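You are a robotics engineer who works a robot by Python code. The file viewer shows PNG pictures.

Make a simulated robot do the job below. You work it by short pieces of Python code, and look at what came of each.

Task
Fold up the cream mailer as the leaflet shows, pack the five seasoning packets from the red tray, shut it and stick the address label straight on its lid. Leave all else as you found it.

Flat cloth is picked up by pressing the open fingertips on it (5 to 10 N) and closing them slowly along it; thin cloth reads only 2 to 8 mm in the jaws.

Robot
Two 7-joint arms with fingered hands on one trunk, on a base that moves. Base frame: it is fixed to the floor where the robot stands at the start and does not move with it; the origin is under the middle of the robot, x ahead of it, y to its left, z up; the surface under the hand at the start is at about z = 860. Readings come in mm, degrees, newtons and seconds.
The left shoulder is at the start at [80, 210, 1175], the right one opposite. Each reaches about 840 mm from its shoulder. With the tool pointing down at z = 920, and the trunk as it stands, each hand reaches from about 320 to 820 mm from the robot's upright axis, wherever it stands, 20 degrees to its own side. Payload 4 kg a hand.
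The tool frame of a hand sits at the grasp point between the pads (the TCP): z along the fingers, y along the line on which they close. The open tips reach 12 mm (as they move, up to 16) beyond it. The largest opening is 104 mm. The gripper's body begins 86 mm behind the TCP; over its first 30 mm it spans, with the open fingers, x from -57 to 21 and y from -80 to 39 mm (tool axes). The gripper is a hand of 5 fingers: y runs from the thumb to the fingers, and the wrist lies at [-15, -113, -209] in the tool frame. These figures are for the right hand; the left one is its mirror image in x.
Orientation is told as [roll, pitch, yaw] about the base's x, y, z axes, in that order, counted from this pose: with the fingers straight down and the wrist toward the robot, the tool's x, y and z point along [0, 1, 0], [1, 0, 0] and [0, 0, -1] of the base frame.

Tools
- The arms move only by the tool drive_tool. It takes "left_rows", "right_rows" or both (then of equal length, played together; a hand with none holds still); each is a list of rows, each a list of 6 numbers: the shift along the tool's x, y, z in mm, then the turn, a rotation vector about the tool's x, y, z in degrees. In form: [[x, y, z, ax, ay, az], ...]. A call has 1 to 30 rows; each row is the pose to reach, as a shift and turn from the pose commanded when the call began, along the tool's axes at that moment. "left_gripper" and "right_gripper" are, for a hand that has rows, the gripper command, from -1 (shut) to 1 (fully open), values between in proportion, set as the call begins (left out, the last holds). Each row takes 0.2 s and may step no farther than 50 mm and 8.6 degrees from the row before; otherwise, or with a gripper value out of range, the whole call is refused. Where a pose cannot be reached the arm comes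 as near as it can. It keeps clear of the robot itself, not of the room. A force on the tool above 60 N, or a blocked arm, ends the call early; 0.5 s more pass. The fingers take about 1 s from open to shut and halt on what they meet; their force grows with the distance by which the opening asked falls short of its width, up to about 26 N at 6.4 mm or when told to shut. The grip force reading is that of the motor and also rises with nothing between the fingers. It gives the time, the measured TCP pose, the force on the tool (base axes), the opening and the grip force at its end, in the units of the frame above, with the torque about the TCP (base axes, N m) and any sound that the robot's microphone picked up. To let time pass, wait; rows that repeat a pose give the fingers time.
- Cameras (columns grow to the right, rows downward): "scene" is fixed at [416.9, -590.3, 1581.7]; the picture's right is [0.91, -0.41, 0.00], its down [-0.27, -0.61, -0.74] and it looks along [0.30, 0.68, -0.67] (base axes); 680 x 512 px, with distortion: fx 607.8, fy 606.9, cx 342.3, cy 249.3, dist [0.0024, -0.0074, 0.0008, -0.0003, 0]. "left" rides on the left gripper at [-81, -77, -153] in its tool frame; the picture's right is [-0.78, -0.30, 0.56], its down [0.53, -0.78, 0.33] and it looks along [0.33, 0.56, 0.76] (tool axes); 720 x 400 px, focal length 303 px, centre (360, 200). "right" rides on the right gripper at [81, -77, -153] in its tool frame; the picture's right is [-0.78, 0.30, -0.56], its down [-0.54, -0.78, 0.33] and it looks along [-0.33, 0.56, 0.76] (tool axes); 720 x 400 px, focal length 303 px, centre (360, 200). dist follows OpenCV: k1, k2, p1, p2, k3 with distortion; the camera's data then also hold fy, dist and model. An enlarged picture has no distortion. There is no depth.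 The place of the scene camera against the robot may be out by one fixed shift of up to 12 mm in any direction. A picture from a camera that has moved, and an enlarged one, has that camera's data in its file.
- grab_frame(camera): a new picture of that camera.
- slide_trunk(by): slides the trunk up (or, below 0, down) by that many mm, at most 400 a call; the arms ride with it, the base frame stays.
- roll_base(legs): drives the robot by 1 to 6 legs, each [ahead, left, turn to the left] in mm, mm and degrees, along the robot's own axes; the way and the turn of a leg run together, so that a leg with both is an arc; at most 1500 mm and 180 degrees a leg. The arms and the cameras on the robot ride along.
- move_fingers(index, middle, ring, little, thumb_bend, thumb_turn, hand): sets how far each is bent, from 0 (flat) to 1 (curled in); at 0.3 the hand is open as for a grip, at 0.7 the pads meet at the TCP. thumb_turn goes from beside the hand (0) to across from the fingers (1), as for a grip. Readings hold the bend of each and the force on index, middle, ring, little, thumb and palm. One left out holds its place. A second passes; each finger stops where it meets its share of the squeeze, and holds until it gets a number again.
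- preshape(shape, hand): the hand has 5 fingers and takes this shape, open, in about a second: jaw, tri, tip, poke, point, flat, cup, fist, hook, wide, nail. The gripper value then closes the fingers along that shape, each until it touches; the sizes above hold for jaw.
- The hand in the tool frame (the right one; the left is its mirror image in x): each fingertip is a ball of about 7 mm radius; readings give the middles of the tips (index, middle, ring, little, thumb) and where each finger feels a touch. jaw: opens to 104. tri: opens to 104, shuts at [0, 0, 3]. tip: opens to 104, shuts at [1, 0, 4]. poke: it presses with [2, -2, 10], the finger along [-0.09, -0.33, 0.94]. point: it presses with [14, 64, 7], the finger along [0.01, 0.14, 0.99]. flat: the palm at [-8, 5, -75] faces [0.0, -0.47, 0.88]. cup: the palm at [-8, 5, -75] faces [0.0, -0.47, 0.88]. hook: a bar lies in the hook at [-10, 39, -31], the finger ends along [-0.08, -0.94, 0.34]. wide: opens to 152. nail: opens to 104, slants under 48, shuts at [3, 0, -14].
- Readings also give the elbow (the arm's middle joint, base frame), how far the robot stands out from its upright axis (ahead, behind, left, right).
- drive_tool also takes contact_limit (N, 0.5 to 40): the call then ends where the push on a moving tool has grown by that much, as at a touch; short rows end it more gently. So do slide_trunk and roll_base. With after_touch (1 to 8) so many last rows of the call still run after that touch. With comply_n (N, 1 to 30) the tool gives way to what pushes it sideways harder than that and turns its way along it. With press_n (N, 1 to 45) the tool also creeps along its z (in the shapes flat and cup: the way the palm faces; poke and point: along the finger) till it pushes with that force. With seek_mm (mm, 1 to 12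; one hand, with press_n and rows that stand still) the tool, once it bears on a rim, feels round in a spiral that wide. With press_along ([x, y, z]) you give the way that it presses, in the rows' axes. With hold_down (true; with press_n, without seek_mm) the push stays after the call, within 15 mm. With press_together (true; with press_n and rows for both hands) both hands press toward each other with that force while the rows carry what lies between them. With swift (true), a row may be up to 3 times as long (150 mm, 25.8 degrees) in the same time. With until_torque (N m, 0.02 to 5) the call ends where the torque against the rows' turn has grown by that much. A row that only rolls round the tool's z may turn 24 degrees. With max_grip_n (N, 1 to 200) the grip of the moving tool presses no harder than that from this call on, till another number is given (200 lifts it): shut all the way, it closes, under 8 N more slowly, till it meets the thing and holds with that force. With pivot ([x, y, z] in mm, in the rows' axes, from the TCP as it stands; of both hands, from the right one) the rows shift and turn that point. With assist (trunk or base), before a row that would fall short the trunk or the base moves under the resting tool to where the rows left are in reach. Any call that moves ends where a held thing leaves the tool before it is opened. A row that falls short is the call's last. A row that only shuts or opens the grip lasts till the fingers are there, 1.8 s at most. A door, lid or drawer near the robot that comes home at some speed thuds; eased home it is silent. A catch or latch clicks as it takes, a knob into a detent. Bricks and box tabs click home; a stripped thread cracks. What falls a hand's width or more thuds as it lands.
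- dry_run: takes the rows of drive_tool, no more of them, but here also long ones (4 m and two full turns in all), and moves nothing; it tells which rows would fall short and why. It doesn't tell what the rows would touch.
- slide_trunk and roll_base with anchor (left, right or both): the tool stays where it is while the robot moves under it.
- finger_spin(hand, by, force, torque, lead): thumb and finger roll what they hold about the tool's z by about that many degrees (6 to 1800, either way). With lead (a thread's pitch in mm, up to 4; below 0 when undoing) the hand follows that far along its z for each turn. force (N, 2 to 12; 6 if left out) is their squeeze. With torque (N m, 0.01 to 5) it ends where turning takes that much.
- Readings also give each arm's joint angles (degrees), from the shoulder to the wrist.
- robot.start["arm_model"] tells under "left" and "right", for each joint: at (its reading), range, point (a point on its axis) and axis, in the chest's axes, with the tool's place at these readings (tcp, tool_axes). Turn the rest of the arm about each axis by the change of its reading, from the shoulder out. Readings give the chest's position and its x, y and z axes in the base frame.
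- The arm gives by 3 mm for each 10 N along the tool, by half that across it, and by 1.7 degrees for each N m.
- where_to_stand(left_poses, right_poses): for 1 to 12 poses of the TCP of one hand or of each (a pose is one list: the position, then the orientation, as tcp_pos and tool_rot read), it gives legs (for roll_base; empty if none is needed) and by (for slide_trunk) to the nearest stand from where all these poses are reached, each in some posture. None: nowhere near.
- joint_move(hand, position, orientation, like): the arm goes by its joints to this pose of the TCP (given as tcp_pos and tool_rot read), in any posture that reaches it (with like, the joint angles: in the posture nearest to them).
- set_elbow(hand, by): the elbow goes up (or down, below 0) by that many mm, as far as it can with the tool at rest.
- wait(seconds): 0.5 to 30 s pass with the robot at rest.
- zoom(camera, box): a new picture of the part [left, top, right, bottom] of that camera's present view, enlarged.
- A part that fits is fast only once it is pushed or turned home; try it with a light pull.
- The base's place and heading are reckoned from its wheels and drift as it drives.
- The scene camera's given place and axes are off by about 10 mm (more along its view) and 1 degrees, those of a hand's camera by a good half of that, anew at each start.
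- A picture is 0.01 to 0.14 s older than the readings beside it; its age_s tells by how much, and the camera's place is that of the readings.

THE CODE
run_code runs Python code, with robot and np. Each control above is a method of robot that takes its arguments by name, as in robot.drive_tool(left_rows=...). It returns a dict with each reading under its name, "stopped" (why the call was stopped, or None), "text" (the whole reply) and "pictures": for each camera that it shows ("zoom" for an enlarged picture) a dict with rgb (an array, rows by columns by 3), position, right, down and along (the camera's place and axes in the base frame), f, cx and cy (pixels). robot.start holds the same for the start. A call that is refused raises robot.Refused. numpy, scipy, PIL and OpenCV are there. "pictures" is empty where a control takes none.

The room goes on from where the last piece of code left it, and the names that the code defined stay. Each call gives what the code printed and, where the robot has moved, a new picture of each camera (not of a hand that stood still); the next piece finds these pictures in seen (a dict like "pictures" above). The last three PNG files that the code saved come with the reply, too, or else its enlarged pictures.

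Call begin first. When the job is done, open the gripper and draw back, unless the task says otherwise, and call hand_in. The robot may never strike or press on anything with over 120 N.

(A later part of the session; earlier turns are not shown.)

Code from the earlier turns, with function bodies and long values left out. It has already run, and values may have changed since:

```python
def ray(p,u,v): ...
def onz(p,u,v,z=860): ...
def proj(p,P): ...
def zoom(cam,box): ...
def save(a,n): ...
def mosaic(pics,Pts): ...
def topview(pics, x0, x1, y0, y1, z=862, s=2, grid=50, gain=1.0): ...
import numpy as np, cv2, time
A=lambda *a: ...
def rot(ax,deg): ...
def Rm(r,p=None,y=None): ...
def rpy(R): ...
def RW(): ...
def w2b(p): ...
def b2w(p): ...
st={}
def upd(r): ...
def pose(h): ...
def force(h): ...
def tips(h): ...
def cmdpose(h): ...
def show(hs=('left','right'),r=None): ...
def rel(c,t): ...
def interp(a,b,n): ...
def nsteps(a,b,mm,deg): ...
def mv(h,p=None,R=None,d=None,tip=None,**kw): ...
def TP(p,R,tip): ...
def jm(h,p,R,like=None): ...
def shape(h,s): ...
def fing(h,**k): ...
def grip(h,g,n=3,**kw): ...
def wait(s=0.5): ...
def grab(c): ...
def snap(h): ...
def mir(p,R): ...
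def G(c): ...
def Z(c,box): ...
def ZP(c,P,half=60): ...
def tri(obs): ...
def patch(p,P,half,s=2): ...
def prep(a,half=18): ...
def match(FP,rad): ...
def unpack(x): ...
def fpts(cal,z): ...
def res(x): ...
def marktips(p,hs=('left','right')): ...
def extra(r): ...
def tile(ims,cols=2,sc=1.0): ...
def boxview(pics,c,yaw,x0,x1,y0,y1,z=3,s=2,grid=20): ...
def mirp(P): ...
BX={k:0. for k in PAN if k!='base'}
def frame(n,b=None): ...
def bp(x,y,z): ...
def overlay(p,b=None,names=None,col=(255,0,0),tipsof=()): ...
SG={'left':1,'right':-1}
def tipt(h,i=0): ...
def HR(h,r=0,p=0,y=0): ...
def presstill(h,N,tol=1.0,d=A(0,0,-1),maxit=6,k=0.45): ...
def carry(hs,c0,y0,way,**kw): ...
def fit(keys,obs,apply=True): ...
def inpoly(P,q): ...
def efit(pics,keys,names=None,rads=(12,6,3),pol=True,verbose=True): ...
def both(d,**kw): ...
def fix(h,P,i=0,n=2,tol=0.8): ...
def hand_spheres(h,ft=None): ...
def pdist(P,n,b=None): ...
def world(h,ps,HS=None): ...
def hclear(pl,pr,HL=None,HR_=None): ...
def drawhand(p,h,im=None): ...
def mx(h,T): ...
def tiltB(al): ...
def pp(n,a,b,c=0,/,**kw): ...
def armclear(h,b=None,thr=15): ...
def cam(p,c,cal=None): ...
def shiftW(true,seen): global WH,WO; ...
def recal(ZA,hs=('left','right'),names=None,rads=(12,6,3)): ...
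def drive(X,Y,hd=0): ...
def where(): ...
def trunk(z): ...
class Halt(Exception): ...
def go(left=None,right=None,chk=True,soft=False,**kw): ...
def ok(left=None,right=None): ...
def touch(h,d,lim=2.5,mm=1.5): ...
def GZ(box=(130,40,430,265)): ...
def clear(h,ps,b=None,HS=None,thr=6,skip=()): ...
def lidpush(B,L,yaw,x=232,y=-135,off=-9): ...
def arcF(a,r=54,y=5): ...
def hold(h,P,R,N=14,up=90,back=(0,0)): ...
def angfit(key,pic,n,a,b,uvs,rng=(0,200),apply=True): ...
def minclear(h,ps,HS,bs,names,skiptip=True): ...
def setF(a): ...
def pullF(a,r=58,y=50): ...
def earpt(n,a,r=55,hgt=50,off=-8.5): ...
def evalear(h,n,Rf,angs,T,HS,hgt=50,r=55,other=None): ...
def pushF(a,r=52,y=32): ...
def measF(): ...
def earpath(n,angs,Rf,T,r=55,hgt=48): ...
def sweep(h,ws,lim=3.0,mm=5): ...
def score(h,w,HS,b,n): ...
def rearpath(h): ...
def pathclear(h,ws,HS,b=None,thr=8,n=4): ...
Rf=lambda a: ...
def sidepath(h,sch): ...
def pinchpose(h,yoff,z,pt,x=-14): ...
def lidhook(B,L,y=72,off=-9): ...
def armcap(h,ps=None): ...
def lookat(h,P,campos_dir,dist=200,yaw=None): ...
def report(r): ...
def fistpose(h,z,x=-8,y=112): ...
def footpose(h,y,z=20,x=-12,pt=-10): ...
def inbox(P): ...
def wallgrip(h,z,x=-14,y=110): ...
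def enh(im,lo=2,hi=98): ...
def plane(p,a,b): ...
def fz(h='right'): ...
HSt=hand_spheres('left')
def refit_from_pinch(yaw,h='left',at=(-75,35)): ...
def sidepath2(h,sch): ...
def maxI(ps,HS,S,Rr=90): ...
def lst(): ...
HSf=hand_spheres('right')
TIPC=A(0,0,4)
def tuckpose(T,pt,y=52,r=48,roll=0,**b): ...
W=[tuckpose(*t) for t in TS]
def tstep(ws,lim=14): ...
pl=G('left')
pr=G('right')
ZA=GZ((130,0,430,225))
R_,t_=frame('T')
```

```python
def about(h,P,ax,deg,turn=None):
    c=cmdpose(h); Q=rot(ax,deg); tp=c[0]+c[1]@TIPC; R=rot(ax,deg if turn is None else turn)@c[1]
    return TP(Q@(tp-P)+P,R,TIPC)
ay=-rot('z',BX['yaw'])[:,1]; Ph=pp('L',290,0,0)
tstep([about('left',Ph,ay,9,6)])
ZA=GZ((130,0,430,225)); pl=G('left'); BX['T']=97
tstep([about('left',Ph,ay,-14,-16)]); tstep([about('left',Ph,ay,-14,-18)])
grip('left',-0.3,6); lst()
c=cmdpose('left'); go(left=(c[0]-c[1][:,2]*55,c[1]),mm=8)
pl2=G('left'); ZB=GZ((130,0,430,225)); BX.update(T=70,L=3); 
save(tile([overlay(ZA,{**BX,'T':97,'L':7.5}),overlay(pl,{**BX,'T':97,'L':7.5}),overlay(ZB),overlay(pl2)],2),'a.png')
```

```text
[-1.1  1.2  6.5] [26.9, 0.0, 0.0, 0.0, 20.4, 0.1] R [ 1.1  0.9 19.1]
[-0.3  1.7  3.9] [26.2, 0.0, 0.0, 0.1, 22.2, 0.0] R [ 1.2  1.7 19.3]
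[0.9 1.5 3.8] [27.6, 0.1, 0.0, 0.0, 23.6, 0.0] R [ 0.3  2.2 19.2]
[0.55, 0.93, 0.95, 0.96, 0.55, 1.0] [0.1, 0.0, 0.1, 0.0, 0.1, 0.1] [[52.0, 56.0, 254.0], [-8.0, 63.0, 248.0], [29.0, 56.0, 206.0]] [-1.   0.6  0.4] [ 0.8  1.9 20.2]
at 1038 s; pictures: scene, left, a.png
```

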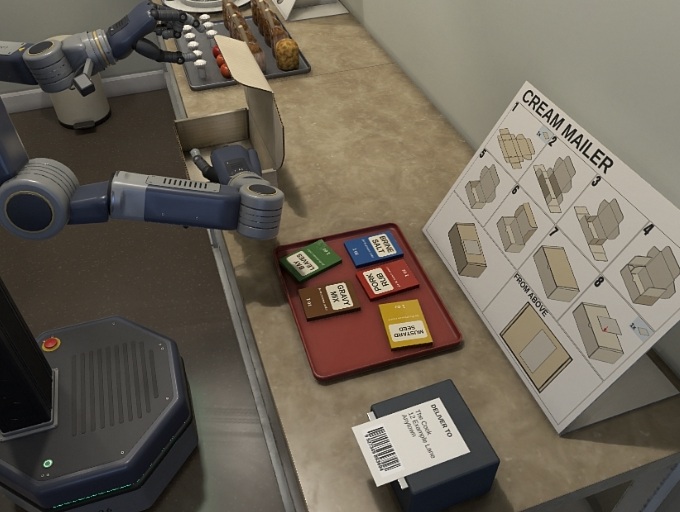

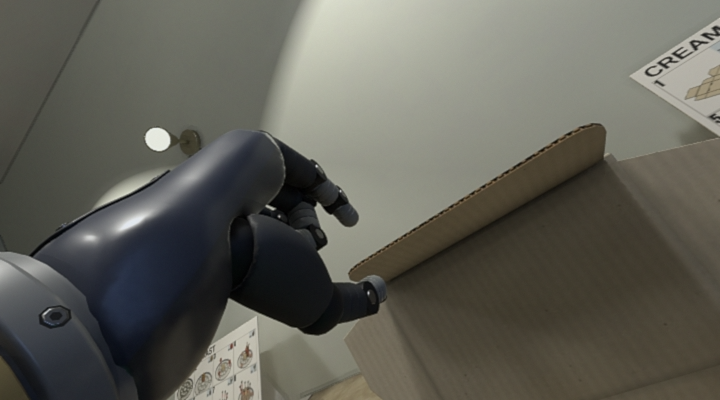

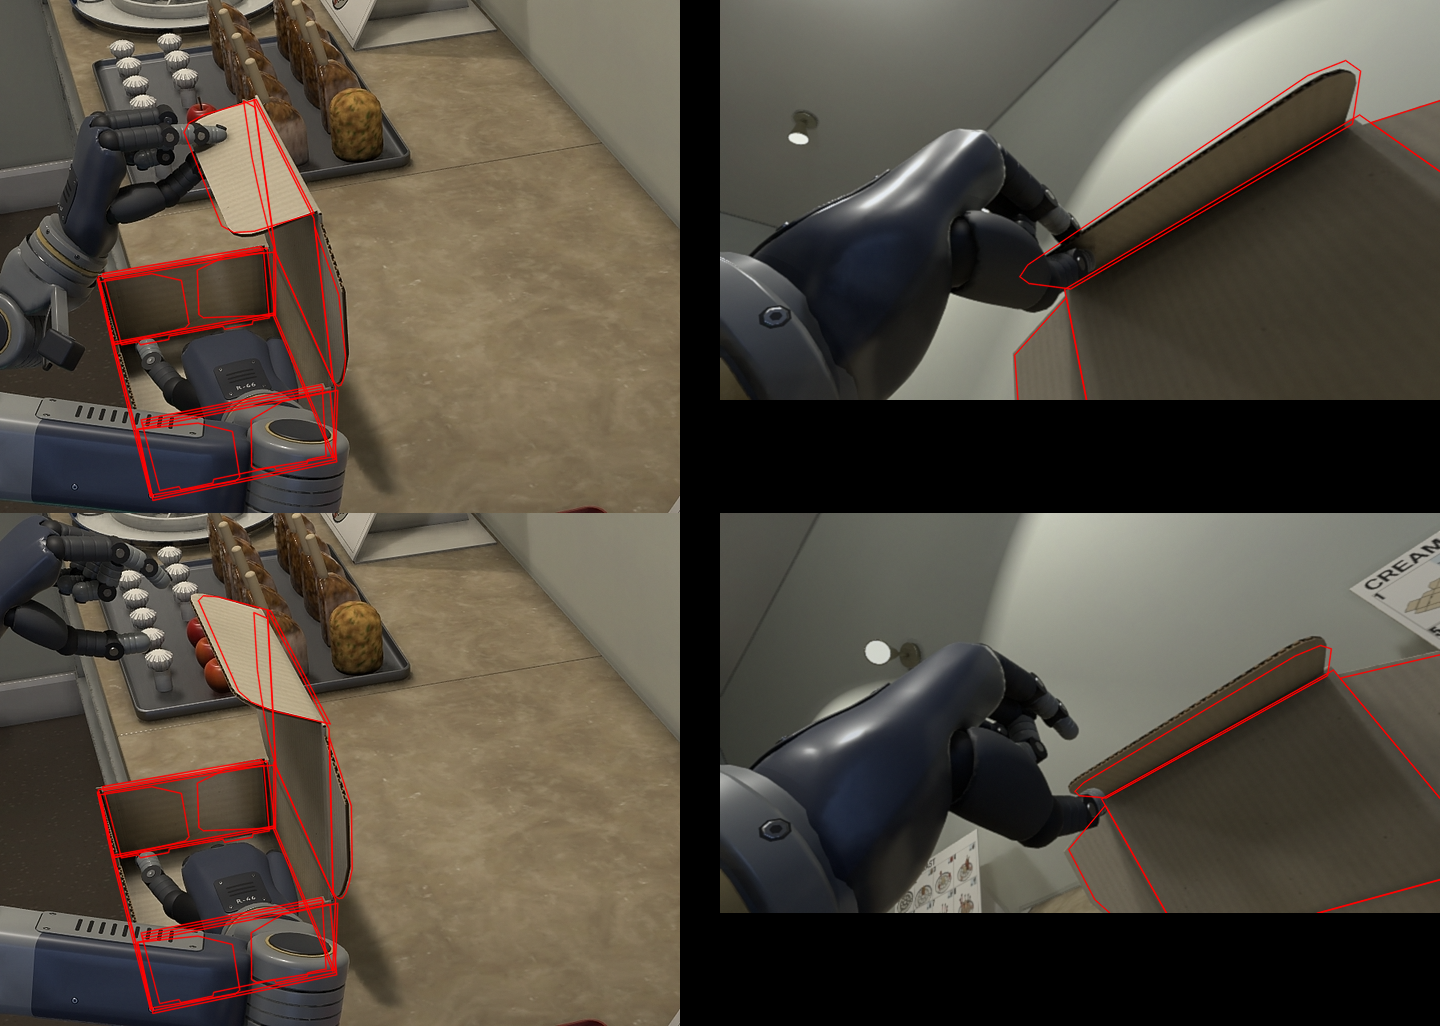

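```python
efit([ZB,pl2],['x','y','yaw','L','T'],names=['T','Dl','Dr','Sl','F'],rads=(5,3))
def Rdust(h,a,tilt):
    s=SG[h]; zt=A(0,-s,0); yt=A(1,0,0); R=np.stack([np.cross(yt,zt),yt,zt],1)
    return rot('z',BX['yaw']+s*a)@rot('x',s*tilt)@R
def dustpose(h,D,a,tilt=25,u=82,d=46,off=0,tip=TIPC,**b):
    k='D'+h[0]; return TP(pp(k,145.5+u,SG[h]*(105+d),off,**{k:D},**b),Rdust(h,a,tilt),tip)
print(Rdust('left',0,25))
DS=[(0,0),(10,18),(25,38),(40,52),(55,63),(70,72),(80,78)]
W=[dustpose('left',*t) for t in DS]
for t,w in zip(DS,W): print(t,w[0],clear('left',w,{'Dl':t[0]},HSt,thr=15),hclear(w,pose('right'),HSt,HSf))
pre=[(A(-40,130,230),Rdust('left',30,45)),(W[0][0]-W[0][1][:,2]*60,W[0][1])]
print(pathclear('left',pre,HSt,thr=15),ok(left=pre+W))
```

```text
efit {'x': 25.1, 'y': -59.0, 'yaw': 0.7, 'L': 3.7, 'T': 67.7} n 85 med 0.16
[[-0.   1.   0. ]
 [ 0.4  0.  -0.9]
 [-0.9  0.  -0.4]]
(0, 0) [109.8  96.6 155.2] {'Dl': ('f1m', 7)} ('tip4', 'tip4', 232)
(10, 18) [100.7  95.7 155.5] {'Dl': ('f1m', 7)} ('tip4', 'tip4', 214)
(25, 38) [ 88.2  91.3 156.1] {'Dl': ('f1m', 7)} ('tip4', 'tip4', 195)
(40, 52) [ 77.5  84.1 156.5] {'Dl': ('f1m', 7)} ('tip4', 'tip4', 181)
(55, 63) [ 69.2  74.6 156.9] {'Dl': ('f1m', 7)} ('thm', 'tip4', 168)
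(70, 72) [ 63.5  63.3 157.1] {'Dl': ('f1m', 7)} ('thm', 'tip4', 153)
(80, 78) [ 61.5  55.2 157.2] {'Dl': ('f1m', 7)} ('wrist', 'tip4', 140)
{} ok
at 1038 s; pictures: scene
```

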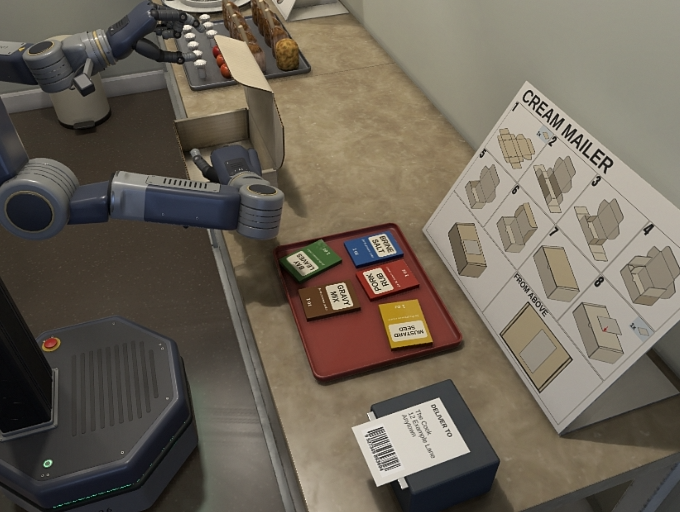

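```python
for tilt in (25,15,35):
    DS=[(0,0),(10,18),(25,38),(40,55),(55,70),(70,83),(85,95),(100,106),(112,114),(122,120)]
    W=[dustpose('left',*t,tilt=tilt) for t in DS]
    print(tilt,[(t[0],{k:v for k,v in clear('left',w,{'Dl':t[0]},HSt,thr=15).items() if k!='Dl'},hclear(w,pose('right'),HSt,HSf)) for t,w in list(zip(DS,W))[5:]])
    pre=[(A(-40,130,230),Rdust('left',30,45)),(W[0][0]-W[0][1][:,2]*60,W[0][1])]
    print(ok(left=pre+W))
```

```text
25 [(70, {}, ('wrist', 'tip4', 135)), (85, {}, ('wrist', 'tip4', 100)), (100, {}, ('wrist', 'tip4', 71)), (112, {'L': ('tip4', 12)}, ('wrist', 'tip4', 57)), (122, {'L': ('tip4', 3)}, ('wrist', 'tip4', 51))]
left hand would fall short: row 21 (row 21: joint 7 at its end (1 is at the shoulder); short by 6.0 mm and 5.0 degrees; another posture of the arm reaches the last pose; with assist the robot looks for a place from which the rows 
15 [(70, {}, ('wrist', 'tip4', 126)), (85, {}, ('wrist', 'tip4', 86)), (100, {}, ('wrist', 'tip4', 51)), (112, {'L': ('tip4', 12)}, ('wrist', 'tip4', 32)), (122, {'L': ('tip4', 3)}, ('wrist', 'tip4', 24))]
left hand would fall short: row 20, 21 (row 20: joint 3, 7 at its end (1 is at the shoulder); short by 12.0 mm and 10.0 degrees; another posture of the arm reaches the last pose; with assist the robot looks for a place from which 
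35 [(70, {}, ('wrist', 'tip4', 144)), (85, {}, ('wrist', 'tip4', 114)), (100, {}, ('wrist', 'tip4', 91)), (112, {'L': ('tip4', 12)}, ('wrist', 'tip4', 79)), (122, {'L': ('tip4', 3)}, ('palm', 'tip4', 73))]
ok
at 1038 s; pictures: scene
```

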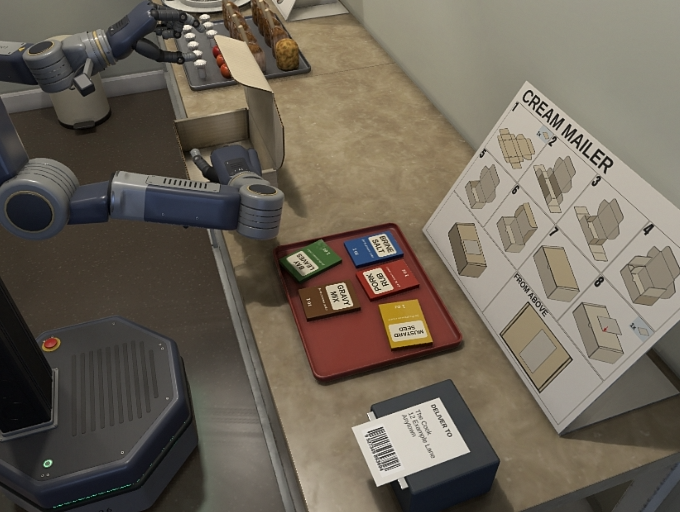

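```python
W=[dustpose('left',*t,tilt=35) for t in DS]
pre=[(A(-40,130,230),Rdust('left',30,45)),(W[0][0]-W[0][1][:,2]*60,W[0][1])]
go(left=pre); pl=G('left'); ZA=GZ((130,0,430,225))
go(left=W[0],mm=5,contact_limit=2); lst()
save(tile([overlay(ZA),overlay(pl),overlay(G('left'))],2),'a.png')
```

```text
[0.55, 0.93, 0.95, 0.96, 0.55, 1.0] [0.1, 0.0, 0.1, 0.0, 0.0, 0.1] [[112.0, 150.0, 154.0], [82.0, 198.0, 176.0], [59.0, 151.0, 154.0]] [ 0.1 -0.1  0. ] [-1.1  1.4 20.3]
at 1044 s; pictures: scene, left, a.png
```

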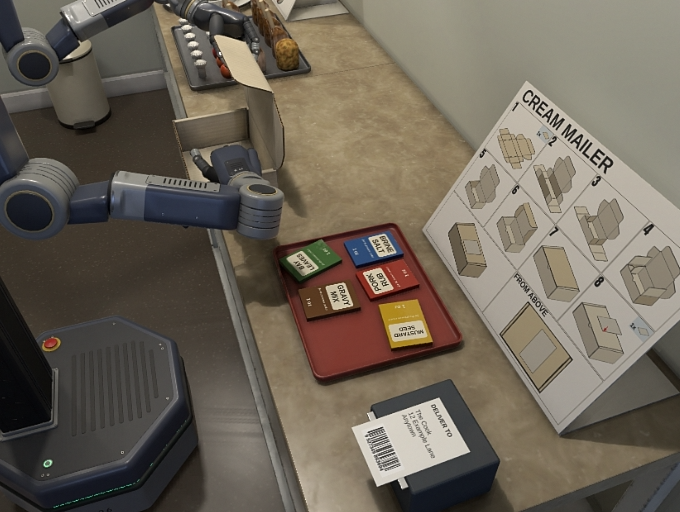

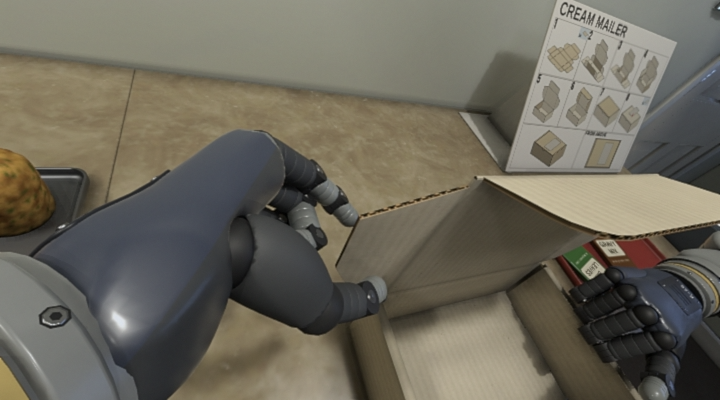

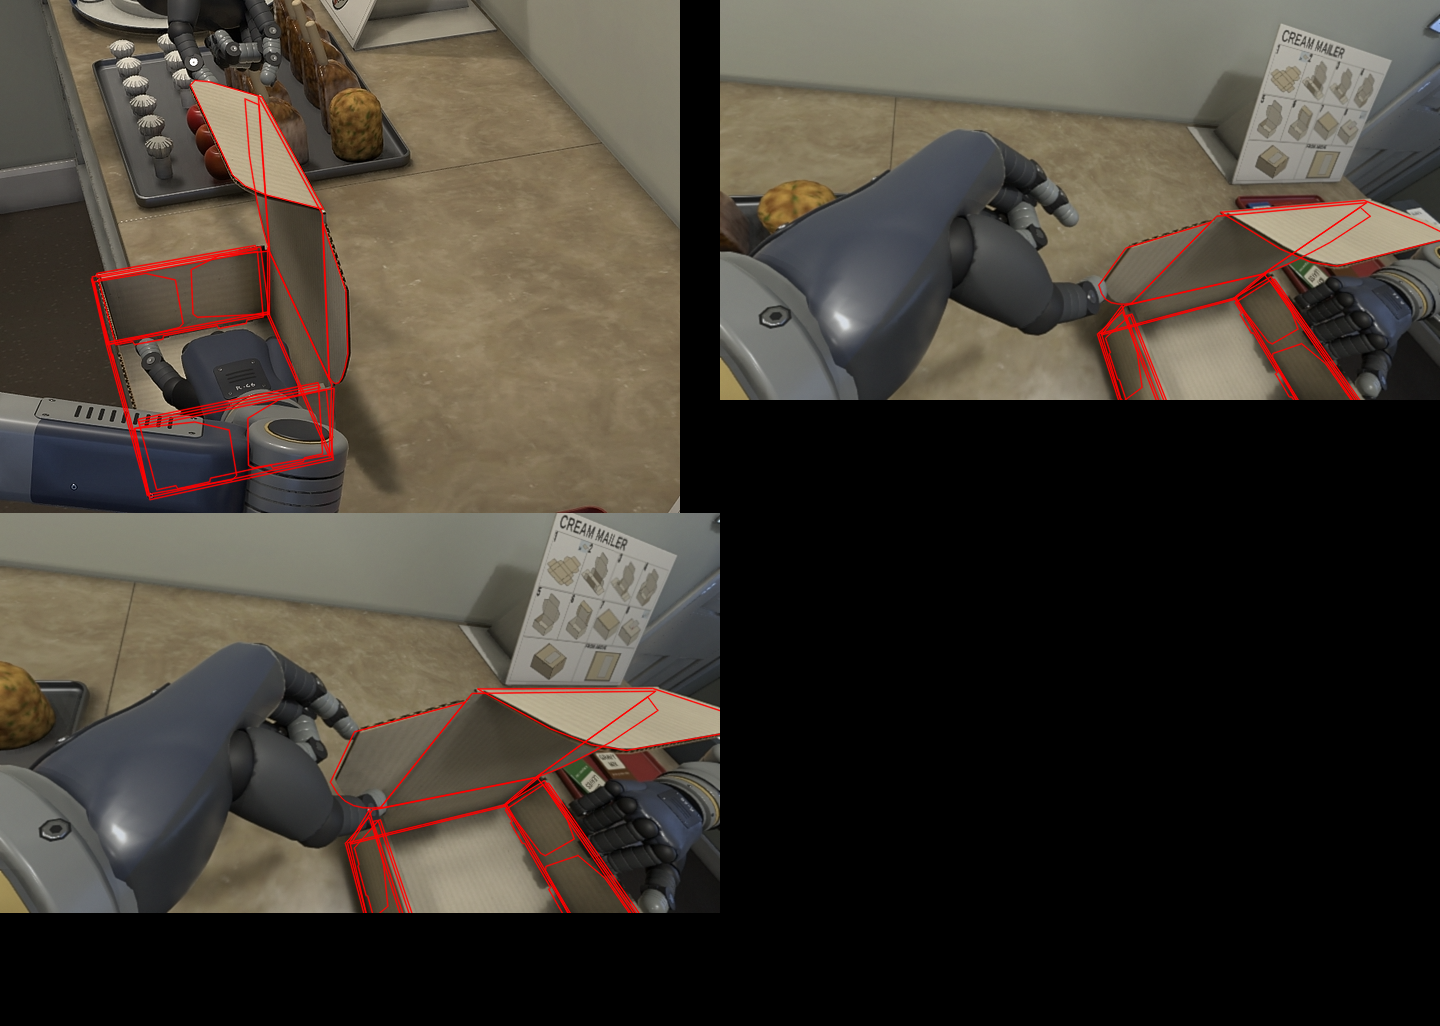

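```python
grip('left',-1,7); lst()
tstep(W[1:8],lim=9); BX['Dl']=100
pl=G('left'); pr=G('right'); ZA=GZ((130,0,430,225))
save(tile([overlay(ZA),overlay(pl),ZA['rgb'],overlay(pr)],2),'a.png')
```

```text
[0.7, 1.0, 1.0, 1.0, 0.69, 1.0] [25.0, 0.1, 0.0, 0.0, 24.2, 0.0] [[89.0, 150.0, 154.0], [82.0, 206.0, 181.0], [78.0, 152.0, 154.0]] [ 0.5 -0.4  0.5] [-1.   1.1 18.5]
[-0.4 -1.8 -0.4] [24.9, 0.0, 0.0, 0.0, 25.2, 0.0] R [-0.8  1.1 20.7]
[-0.5  1.9  1.3] [27.7, 0.1, 0.0, 0.1, 27.4, 0.1] R [ 0.3  0.6 19.6]
[-0.8  2.8  0.7] [28.3, 0.0, 0.0, 0.0, 27.8, 0.0] R [ 0.8  0.6 19.3]
[-0.6  1.2 -0.4] [28.1, 0.1, 0.0, 0.0, 28.1, 0.0] R [ 0.5  0.1 18.5]
[-0.3  1.5  1.1] [28.3, 0.0, 0.0, 0.0, 27.3, 0.1] R [ 0.5  1.4 19.7]
[0.5 1.5 0.7] [28.0, 0.0, 0.0, 0.0, 27.0, 0.1] R [ 0.2  0.3 18.9]
[-0.6  1.   1.7] [27.5, 0.0, 0.1, 0.1, 26.3, 0.0] R [-0.3  0.3 19.6]
at 1059 s; pictures: scene, left, a.png
```

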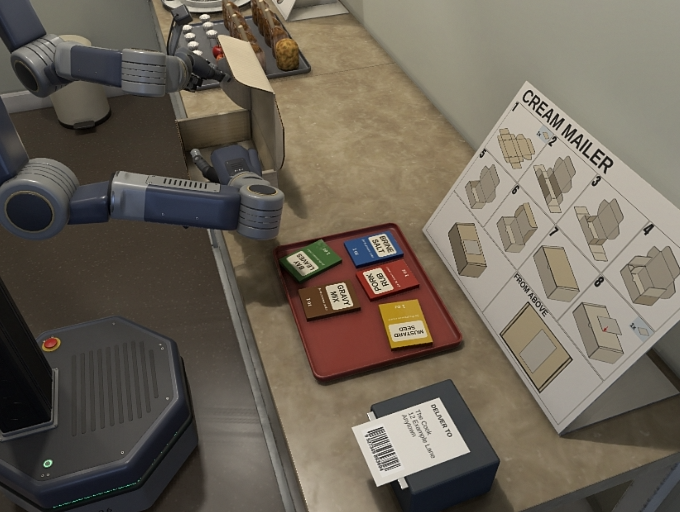

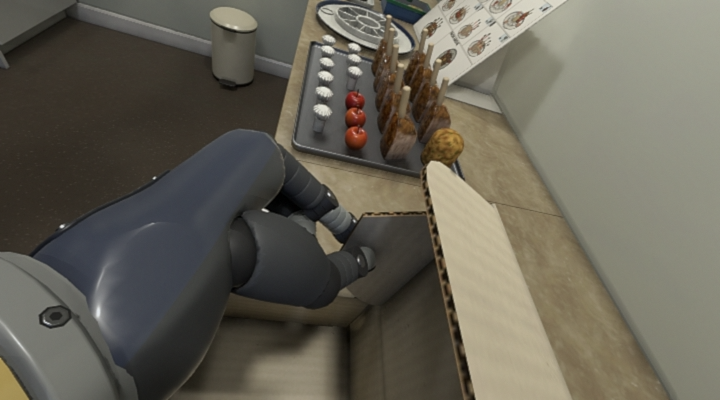

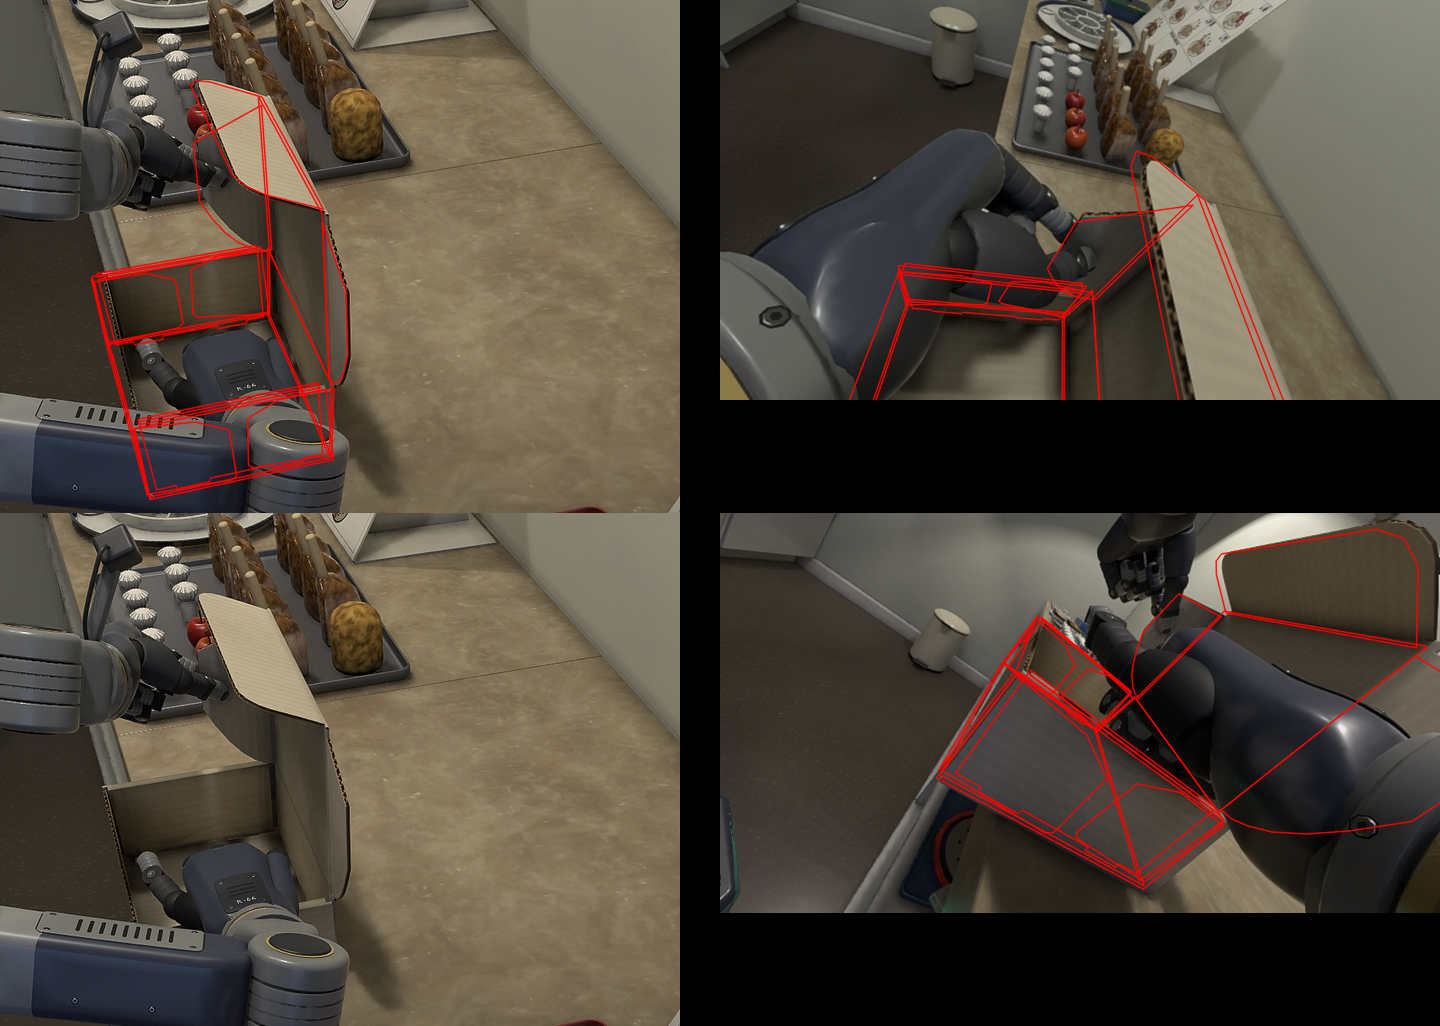

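```python
efit([ZA,pl],['x','y','yaw','L','Dl'],names=['T','Dl','Dr','Sl','Rl','F'],rads=(6,3))
R_,t_=frame('Dl'); pc=tips('left')[[0,4]].mean(0); q=(pc-t_)@R_; print('pinch on flap',q)
save(tile([overlay(ZA),overlay(pl)],2),'a.png')
```

```text
efit {'x': 27.7, 'y': -60.4, 'yaw': -0.6, 'L': 3.3, 'Dl': 75.9} n 97 med 0.33
pinch on flap [228.3 153.1  18.3]
at 1059 s; pictures: a.png
```

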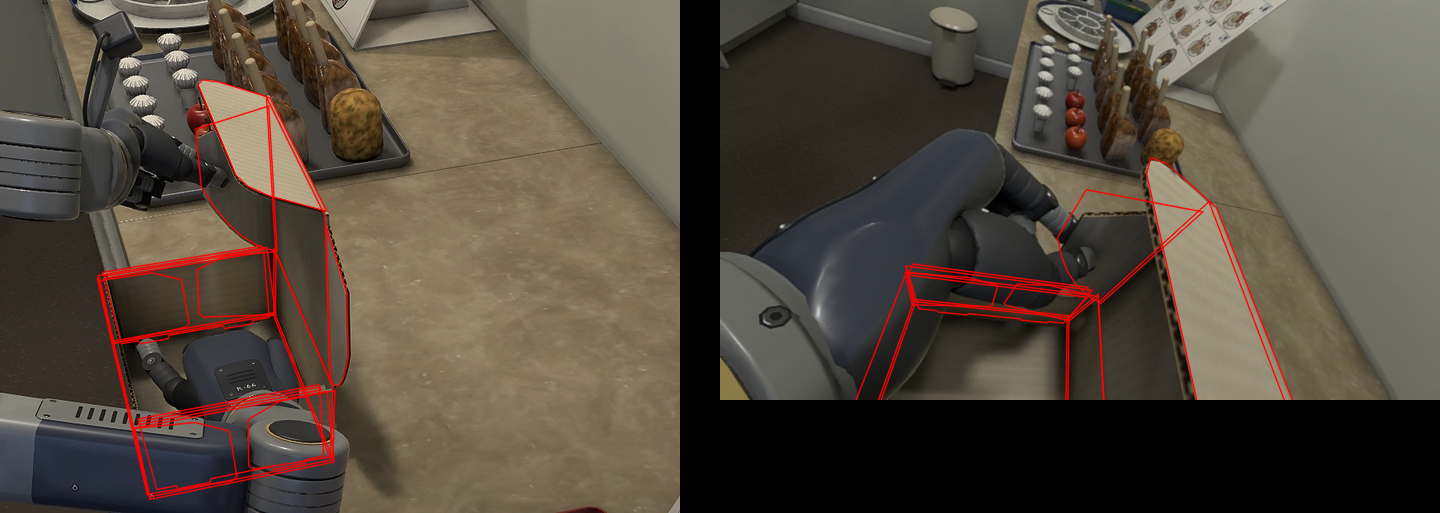

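```python
def Dfrom(h):
    R_,t_=frame('L'); q=(tips(h)[[0,4]].mean(0)-t_)@R_; return round(float(np.degrees(np.arctan2(q[2],SG[h]*q[1]-105))),1)
BX['Dl']=Dfrom('left'); print(BX['Dl'])
ax=frame('L')[0][:,0]; Ph=pp('L',220,105,0)
w=[about('left',Ph,ax,12,8),about('left',Ph,ax,24,15)]; print(ok(left=w))
tstep(w,lim=9); print(Dfrom('left')); pl=G('left'); ZA=GZ((130,0,430,225)); Dm=Dfrom('left')
tstep([about('left',Ph,ax,-15,-14)],lim=9); tstep([about('left',Ph,ax,-15,-16)],lim=9); print(Dfrom('left'))
grip('left',-0.4,6); lst()
c=cmdpose('left'); go(left=(c[0]-c[1][:,2]*45,c[1]),mm=8)
pl2=G('left'); ZB=GZ((130,0,430,225)); BX.update(Dl=90); 
save(tile([overlay(ZA,{**BX,'Dl':Dm}),overlay(pl,{**BX,'Dl':Dm}),overlay(ZB),overlay(pl2)],2),'a.png')
```

```text
96.8
ok
[-0.9  2.   0.9] [27.1, 0.1, 0.0, 0.0, 25.4, 0.0] R [ 0.   0.6 20.4]
[0.1 1.9 1.9] [27.0, 0.0, 0.1, 0.0, 24.6, 0.0] R [ 0.5  0.8 19.8]
120.4
[ 0.8  0.8 -0.4] [26.0, 0.0, 0.0, 0.1, 25.4, 0.0] R [-0.2  1.3 19.7]
[ 1.   0.6 -1. ] [25.7, 0.1, 0.1, 0.1, 25.5, 0.0] R [-0.6  1.  19.8]
89.5
[0.58, 0.93, 0.95, 0.96, 0.57, 1.0] [0.0, 0.0, 0.0, 0.0, 0.1, 0.1] [[33.0, 130.0, 154.0], [-13.0, 101.0, 178.0], [35.0, 83.0, 156.0]] [-0.2 -0.1  0.2] [-0.3  0.7 18.8]
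at 1068 s; pictures: scene, left, a.png
```

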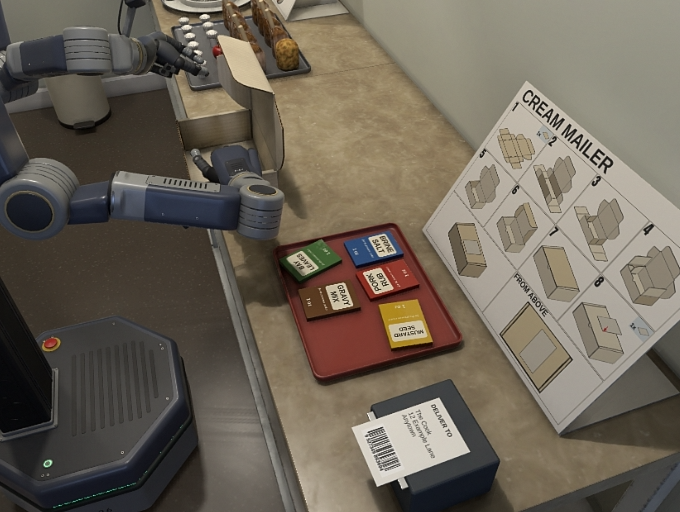

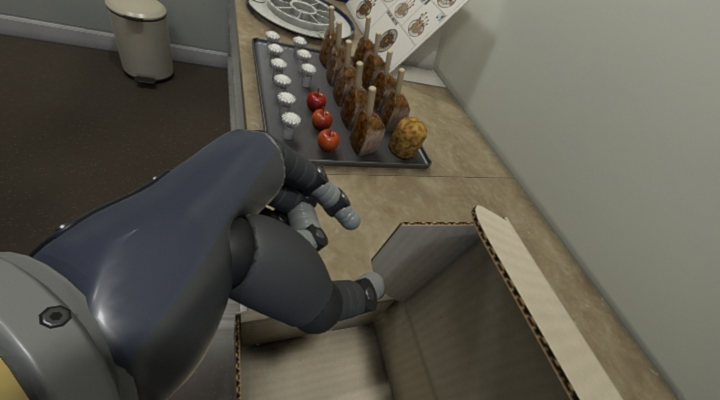

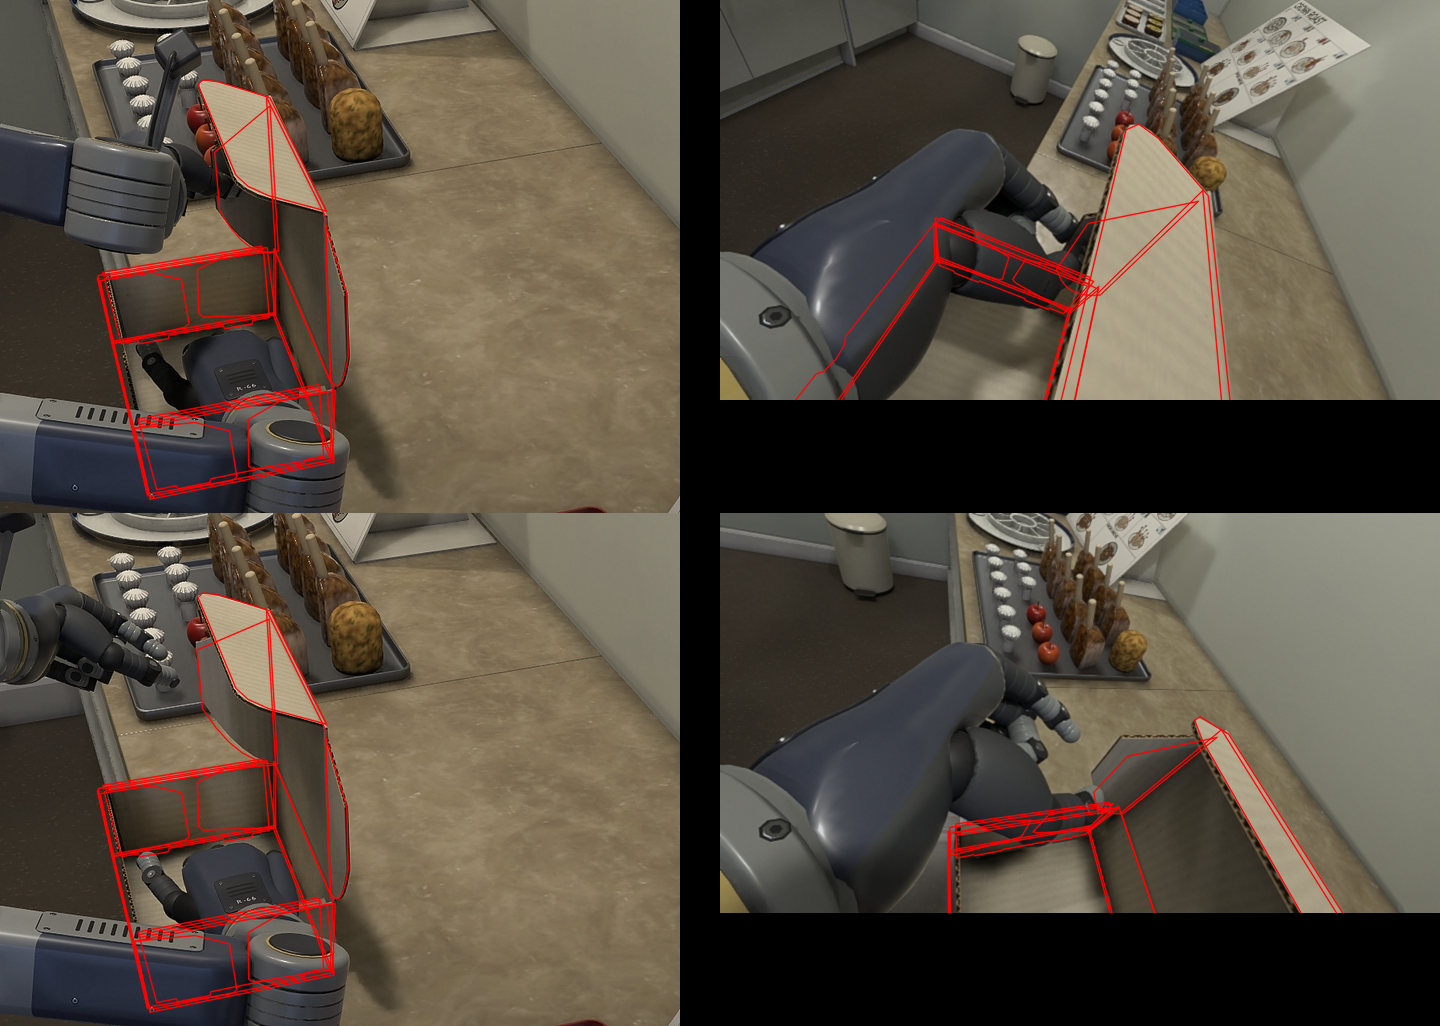

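```python
BX['Dl']=115; fit(['Dl'],[(pl,'Dl',262,167,368,213)],apply=False)
BX['Dl']=75; fit(['Dl'],[(pl2,'Dl',262,167,401,223),(pl2,'Dl',209,167,371,260)])
z=ZP('left',pp('Dl',235,140),90); save(overlay(z,names=['Dl','L','T','Rl']),'a.png')
```

```text
{'Dl': 114.8} res mm [-1.8, 0.4]
{'Dl': 75.6} res mm [-0.0, -0.2, -1.0, 0.2]
at 1068 s; pictures: a.png
```

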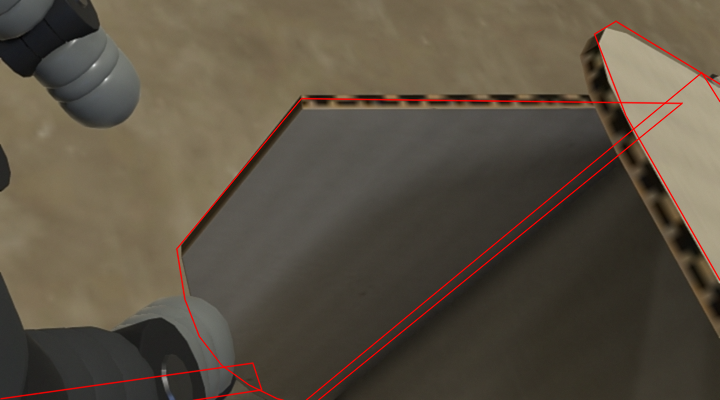

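```python
DS2=[(76,88),(95,103),(112,113),(125,119),(134,121)]
W=[dustpose('left',*t,tilt=37) for t in DS2]
HStc=hand_spheres('left',mx('left',[[0,7,4],[-9.5,-7,-57],[-25,-10,-63],[-36,-10,-67],[0,-7,3]]))
print([(clear('left',w,{'Dl':t[0]},HStc,thr=15),hclear(w,pose('right'),HStc,HSf)) for t,w in zip(DS2,W)][-2:],ok(left=W))
go(left=[(W[0][0]-W[0][1][:,2]*40,W[0][1])]); go(left=W[0],mm=5,contact_limit=2); grip('left',-1,7)
tstep(W[1:],lim=9); print(Dfrom('left')); pl=G('left'); ZA=GZ((130,0,430,225)); Dm=Dfrom('left')
tstep([dustpose('left',115,110,37),dustpose('left',98,96,37)],lim=9)
grip('left',-0.4,6); lst()
c=cmdpose('left'); go(left=(c[0]-c[1][:,2]*45,c[1]),mm=8)
pl2=G('left'); ZB=GZ((130,0,430,225)); BX.update(Dl=90); z=ZP('left',pp('Dl',235,140),90)
save(tile([overlay(ZA,{**BX,'Dl':Dm-5}),overlay(pl,{**BX,'Dl':Dm-5}),overlay(ZB),overlay(z)],2),'a.png')
```

```text
[({'Dl': ('tip4', -2)}, ('palm', 'tip4', 76)), ({'T': ('wrist', 11), 'Dl': ('tip4', -2)}, ('palm', 'tip4', 74))] ok
[-0.6  2.4  2.3] [25.1, 0.0, 0.1, 0.0, 23.0, 0.0] R [-0.1  1.1 20.1]
[-3.2  2.2  4.1] [26.3, 0.1, 0.1, 0.1, 23.5, 0.0] R [ 1.   0.9 20. ]
[-1.5  2.7  2.5] [25.9, 0.1, 0.1, 0.0, 22.8, 0.1] R [-0.5 -0.  19.1]
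[0.5 4.1 2.1] [26.1, 0.0, 0.0, 0.0, 22.8, 0.1] R [ 0.  -0.1 19.4]
135.2
[1.2 1.  0.5] [24.8, 0.0, 0.0, 0.0, 23.2, 0.0] R [-1.8 -0.9 20.2]
[1.5 1.1 1. ] [24.2, 0.0, 0.1, 0.1, 23.4, 0.0] R [-0.6 -0.4 18.9]
[0.57, 0.93, 0.95, 0.97, 0.59, 1.0] [0.0, 0.0, 0.1, 0.0, 0.0, 0.1] [[37.0, 122.0, 155.0], [-6.0, 90.0, 179.0], [41.0, 75.0, 156.0]] [-0.1 -0.2  0. ] [-1.1  0.2 18.9]
at 1086 s; pictures: scene, left, a.png
```

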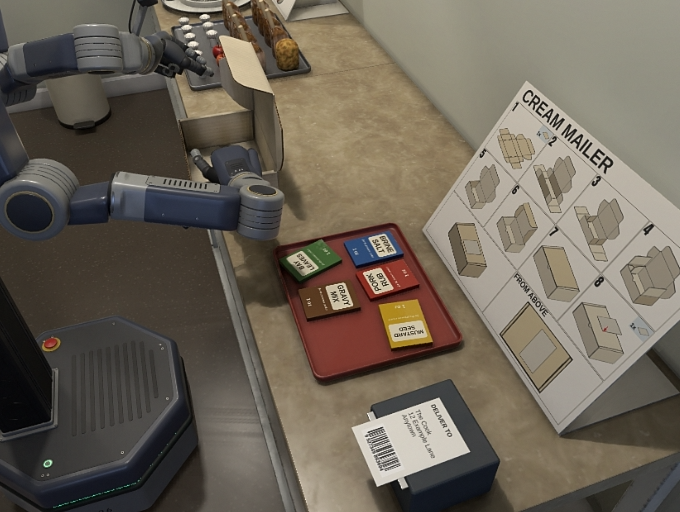

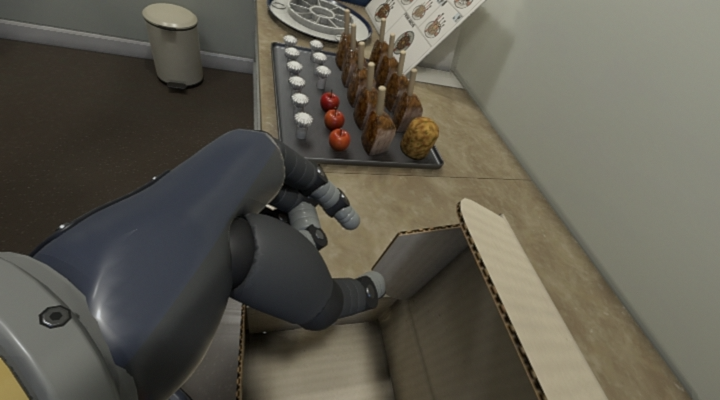

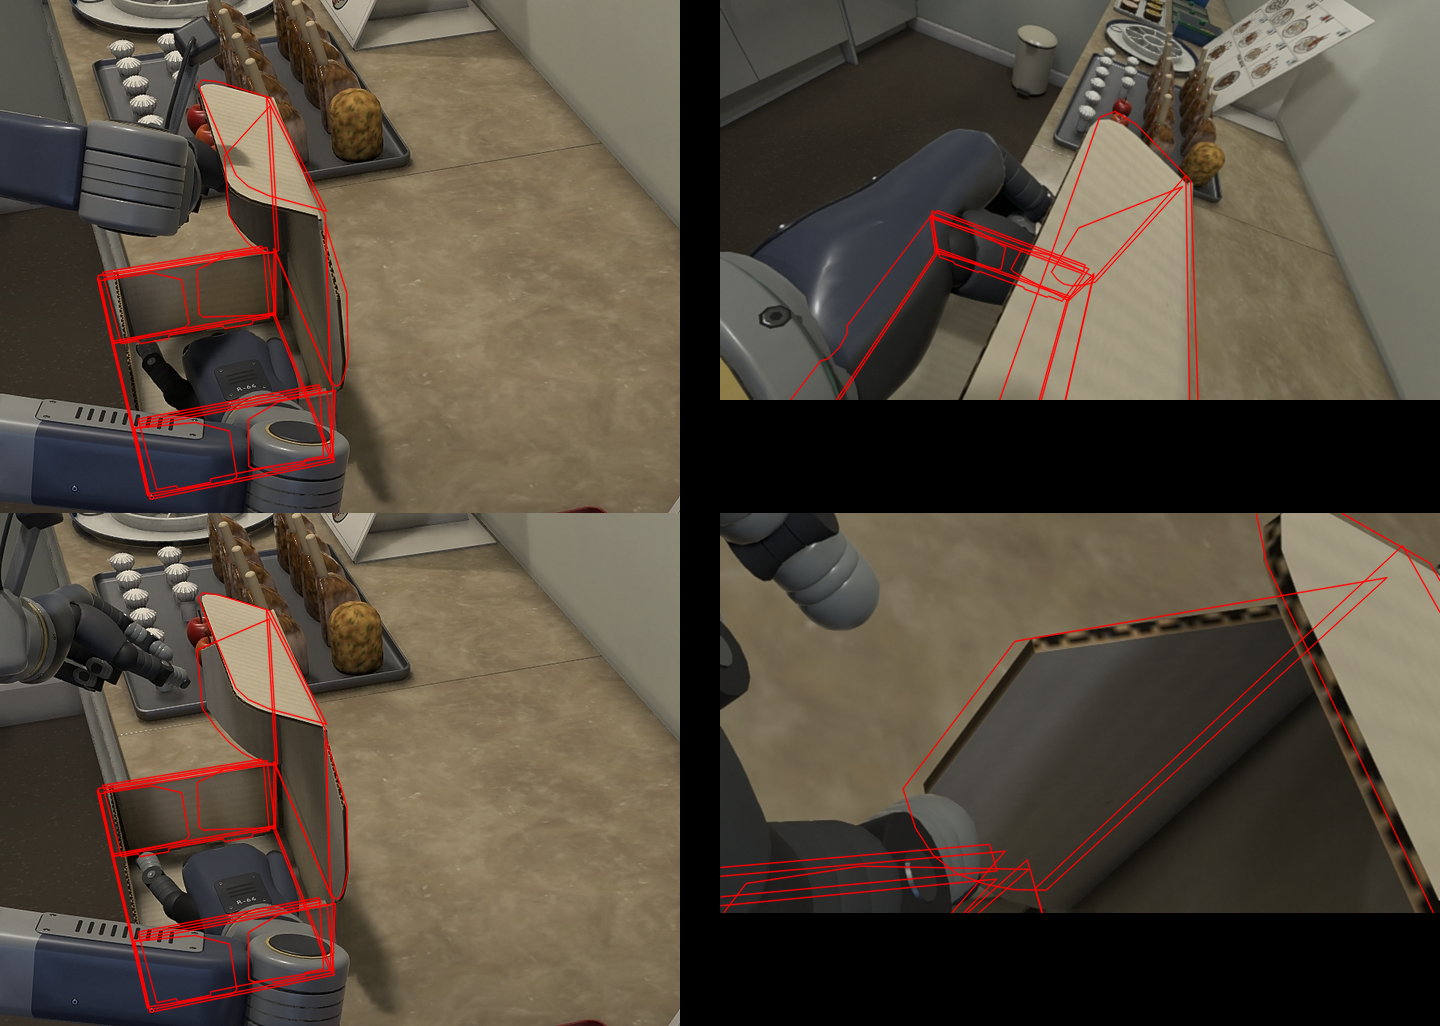

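```python
efit([ZB,pl2],['x','y','yaw','L','T'],names=['T','Dr','Sl','Rl','F'],rads=(6,3))
z=ZP('left',pp('Dl',235,140),90)
fit(['Dl'],[(pl2,'Dl',262,167,398,235),(pl2,'Dl',209,167,371,269)])
save(tile([overlay(ZB),overlay(z,names=['Dl','L','T','Rl']),overlay(pl2)],2),'a.png')
```

```text
efit {'x': 26.5, 'y': -62.3, 'yaw': -1.8, 'L': 2.7, 'T': 68.5} n 95 med 0.21
{'Dl': 88.8} res mm [-0.0, -0.8, -1.9, 1.1]
at 1086 s; pictures: a.png
```

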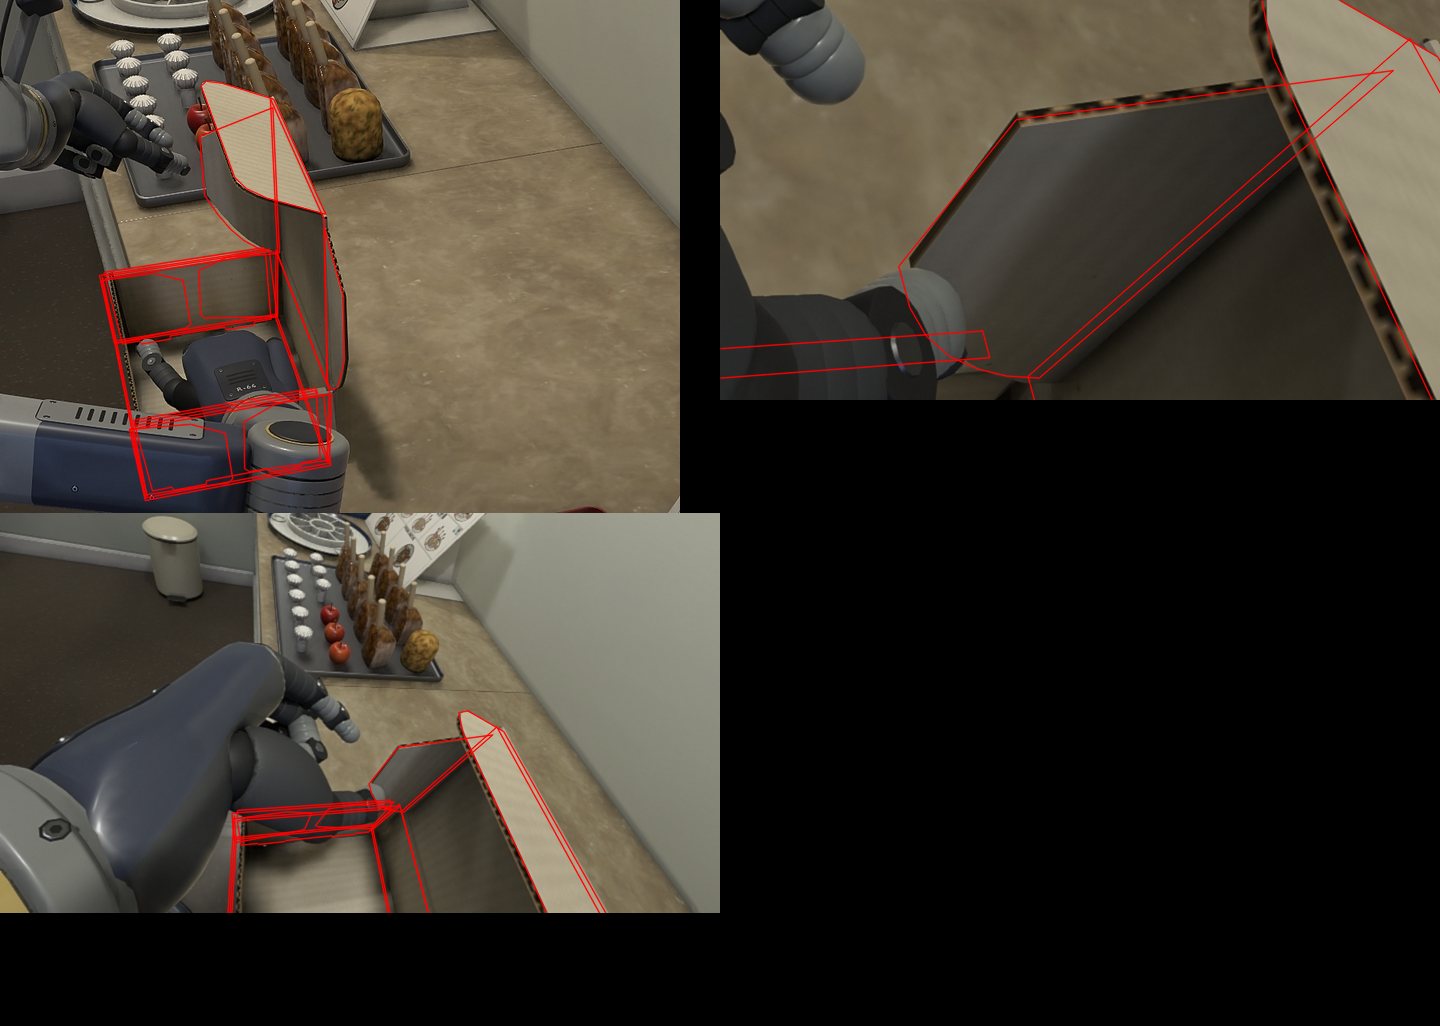

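```python
go(right=[fistpose('right',85,x=-3),fistpose('right',130,x=-10,y=130)],mm=10)
Pr=(A(40,-330,200),Rdust('right',20,40)); print(ok(right=Pr),pathclear('right',[Pr],HSf,thr=20)); go(right=Pr)
Rg=Rm(0,0,BX['yaw']); P1=(bp(-80,26,140),Rg)
print(ok(left=P1),pathclear('left',[P1],HSt,thr=20)); go(left=P1)
grip('left',-0.3,4)
pl=G('left'); pr=G('right'); ZA=GZ((130,0,430,225))
efit([ZA,pl,pr],['x','y','yaw'],names=['T','Dr','Sl','Sr','F'],rads=(6,3))
save(tile([overlay(ZA),overlay(pl),overlay(pr)],2),'a.png')
```

```text
ok {}
ok {}
efit {'x': 26.7, 'y': -63.5, 'yaw': -1.8} n 111 med 0.47
at 1098 s; pictures: scene, right, left, a.png
```

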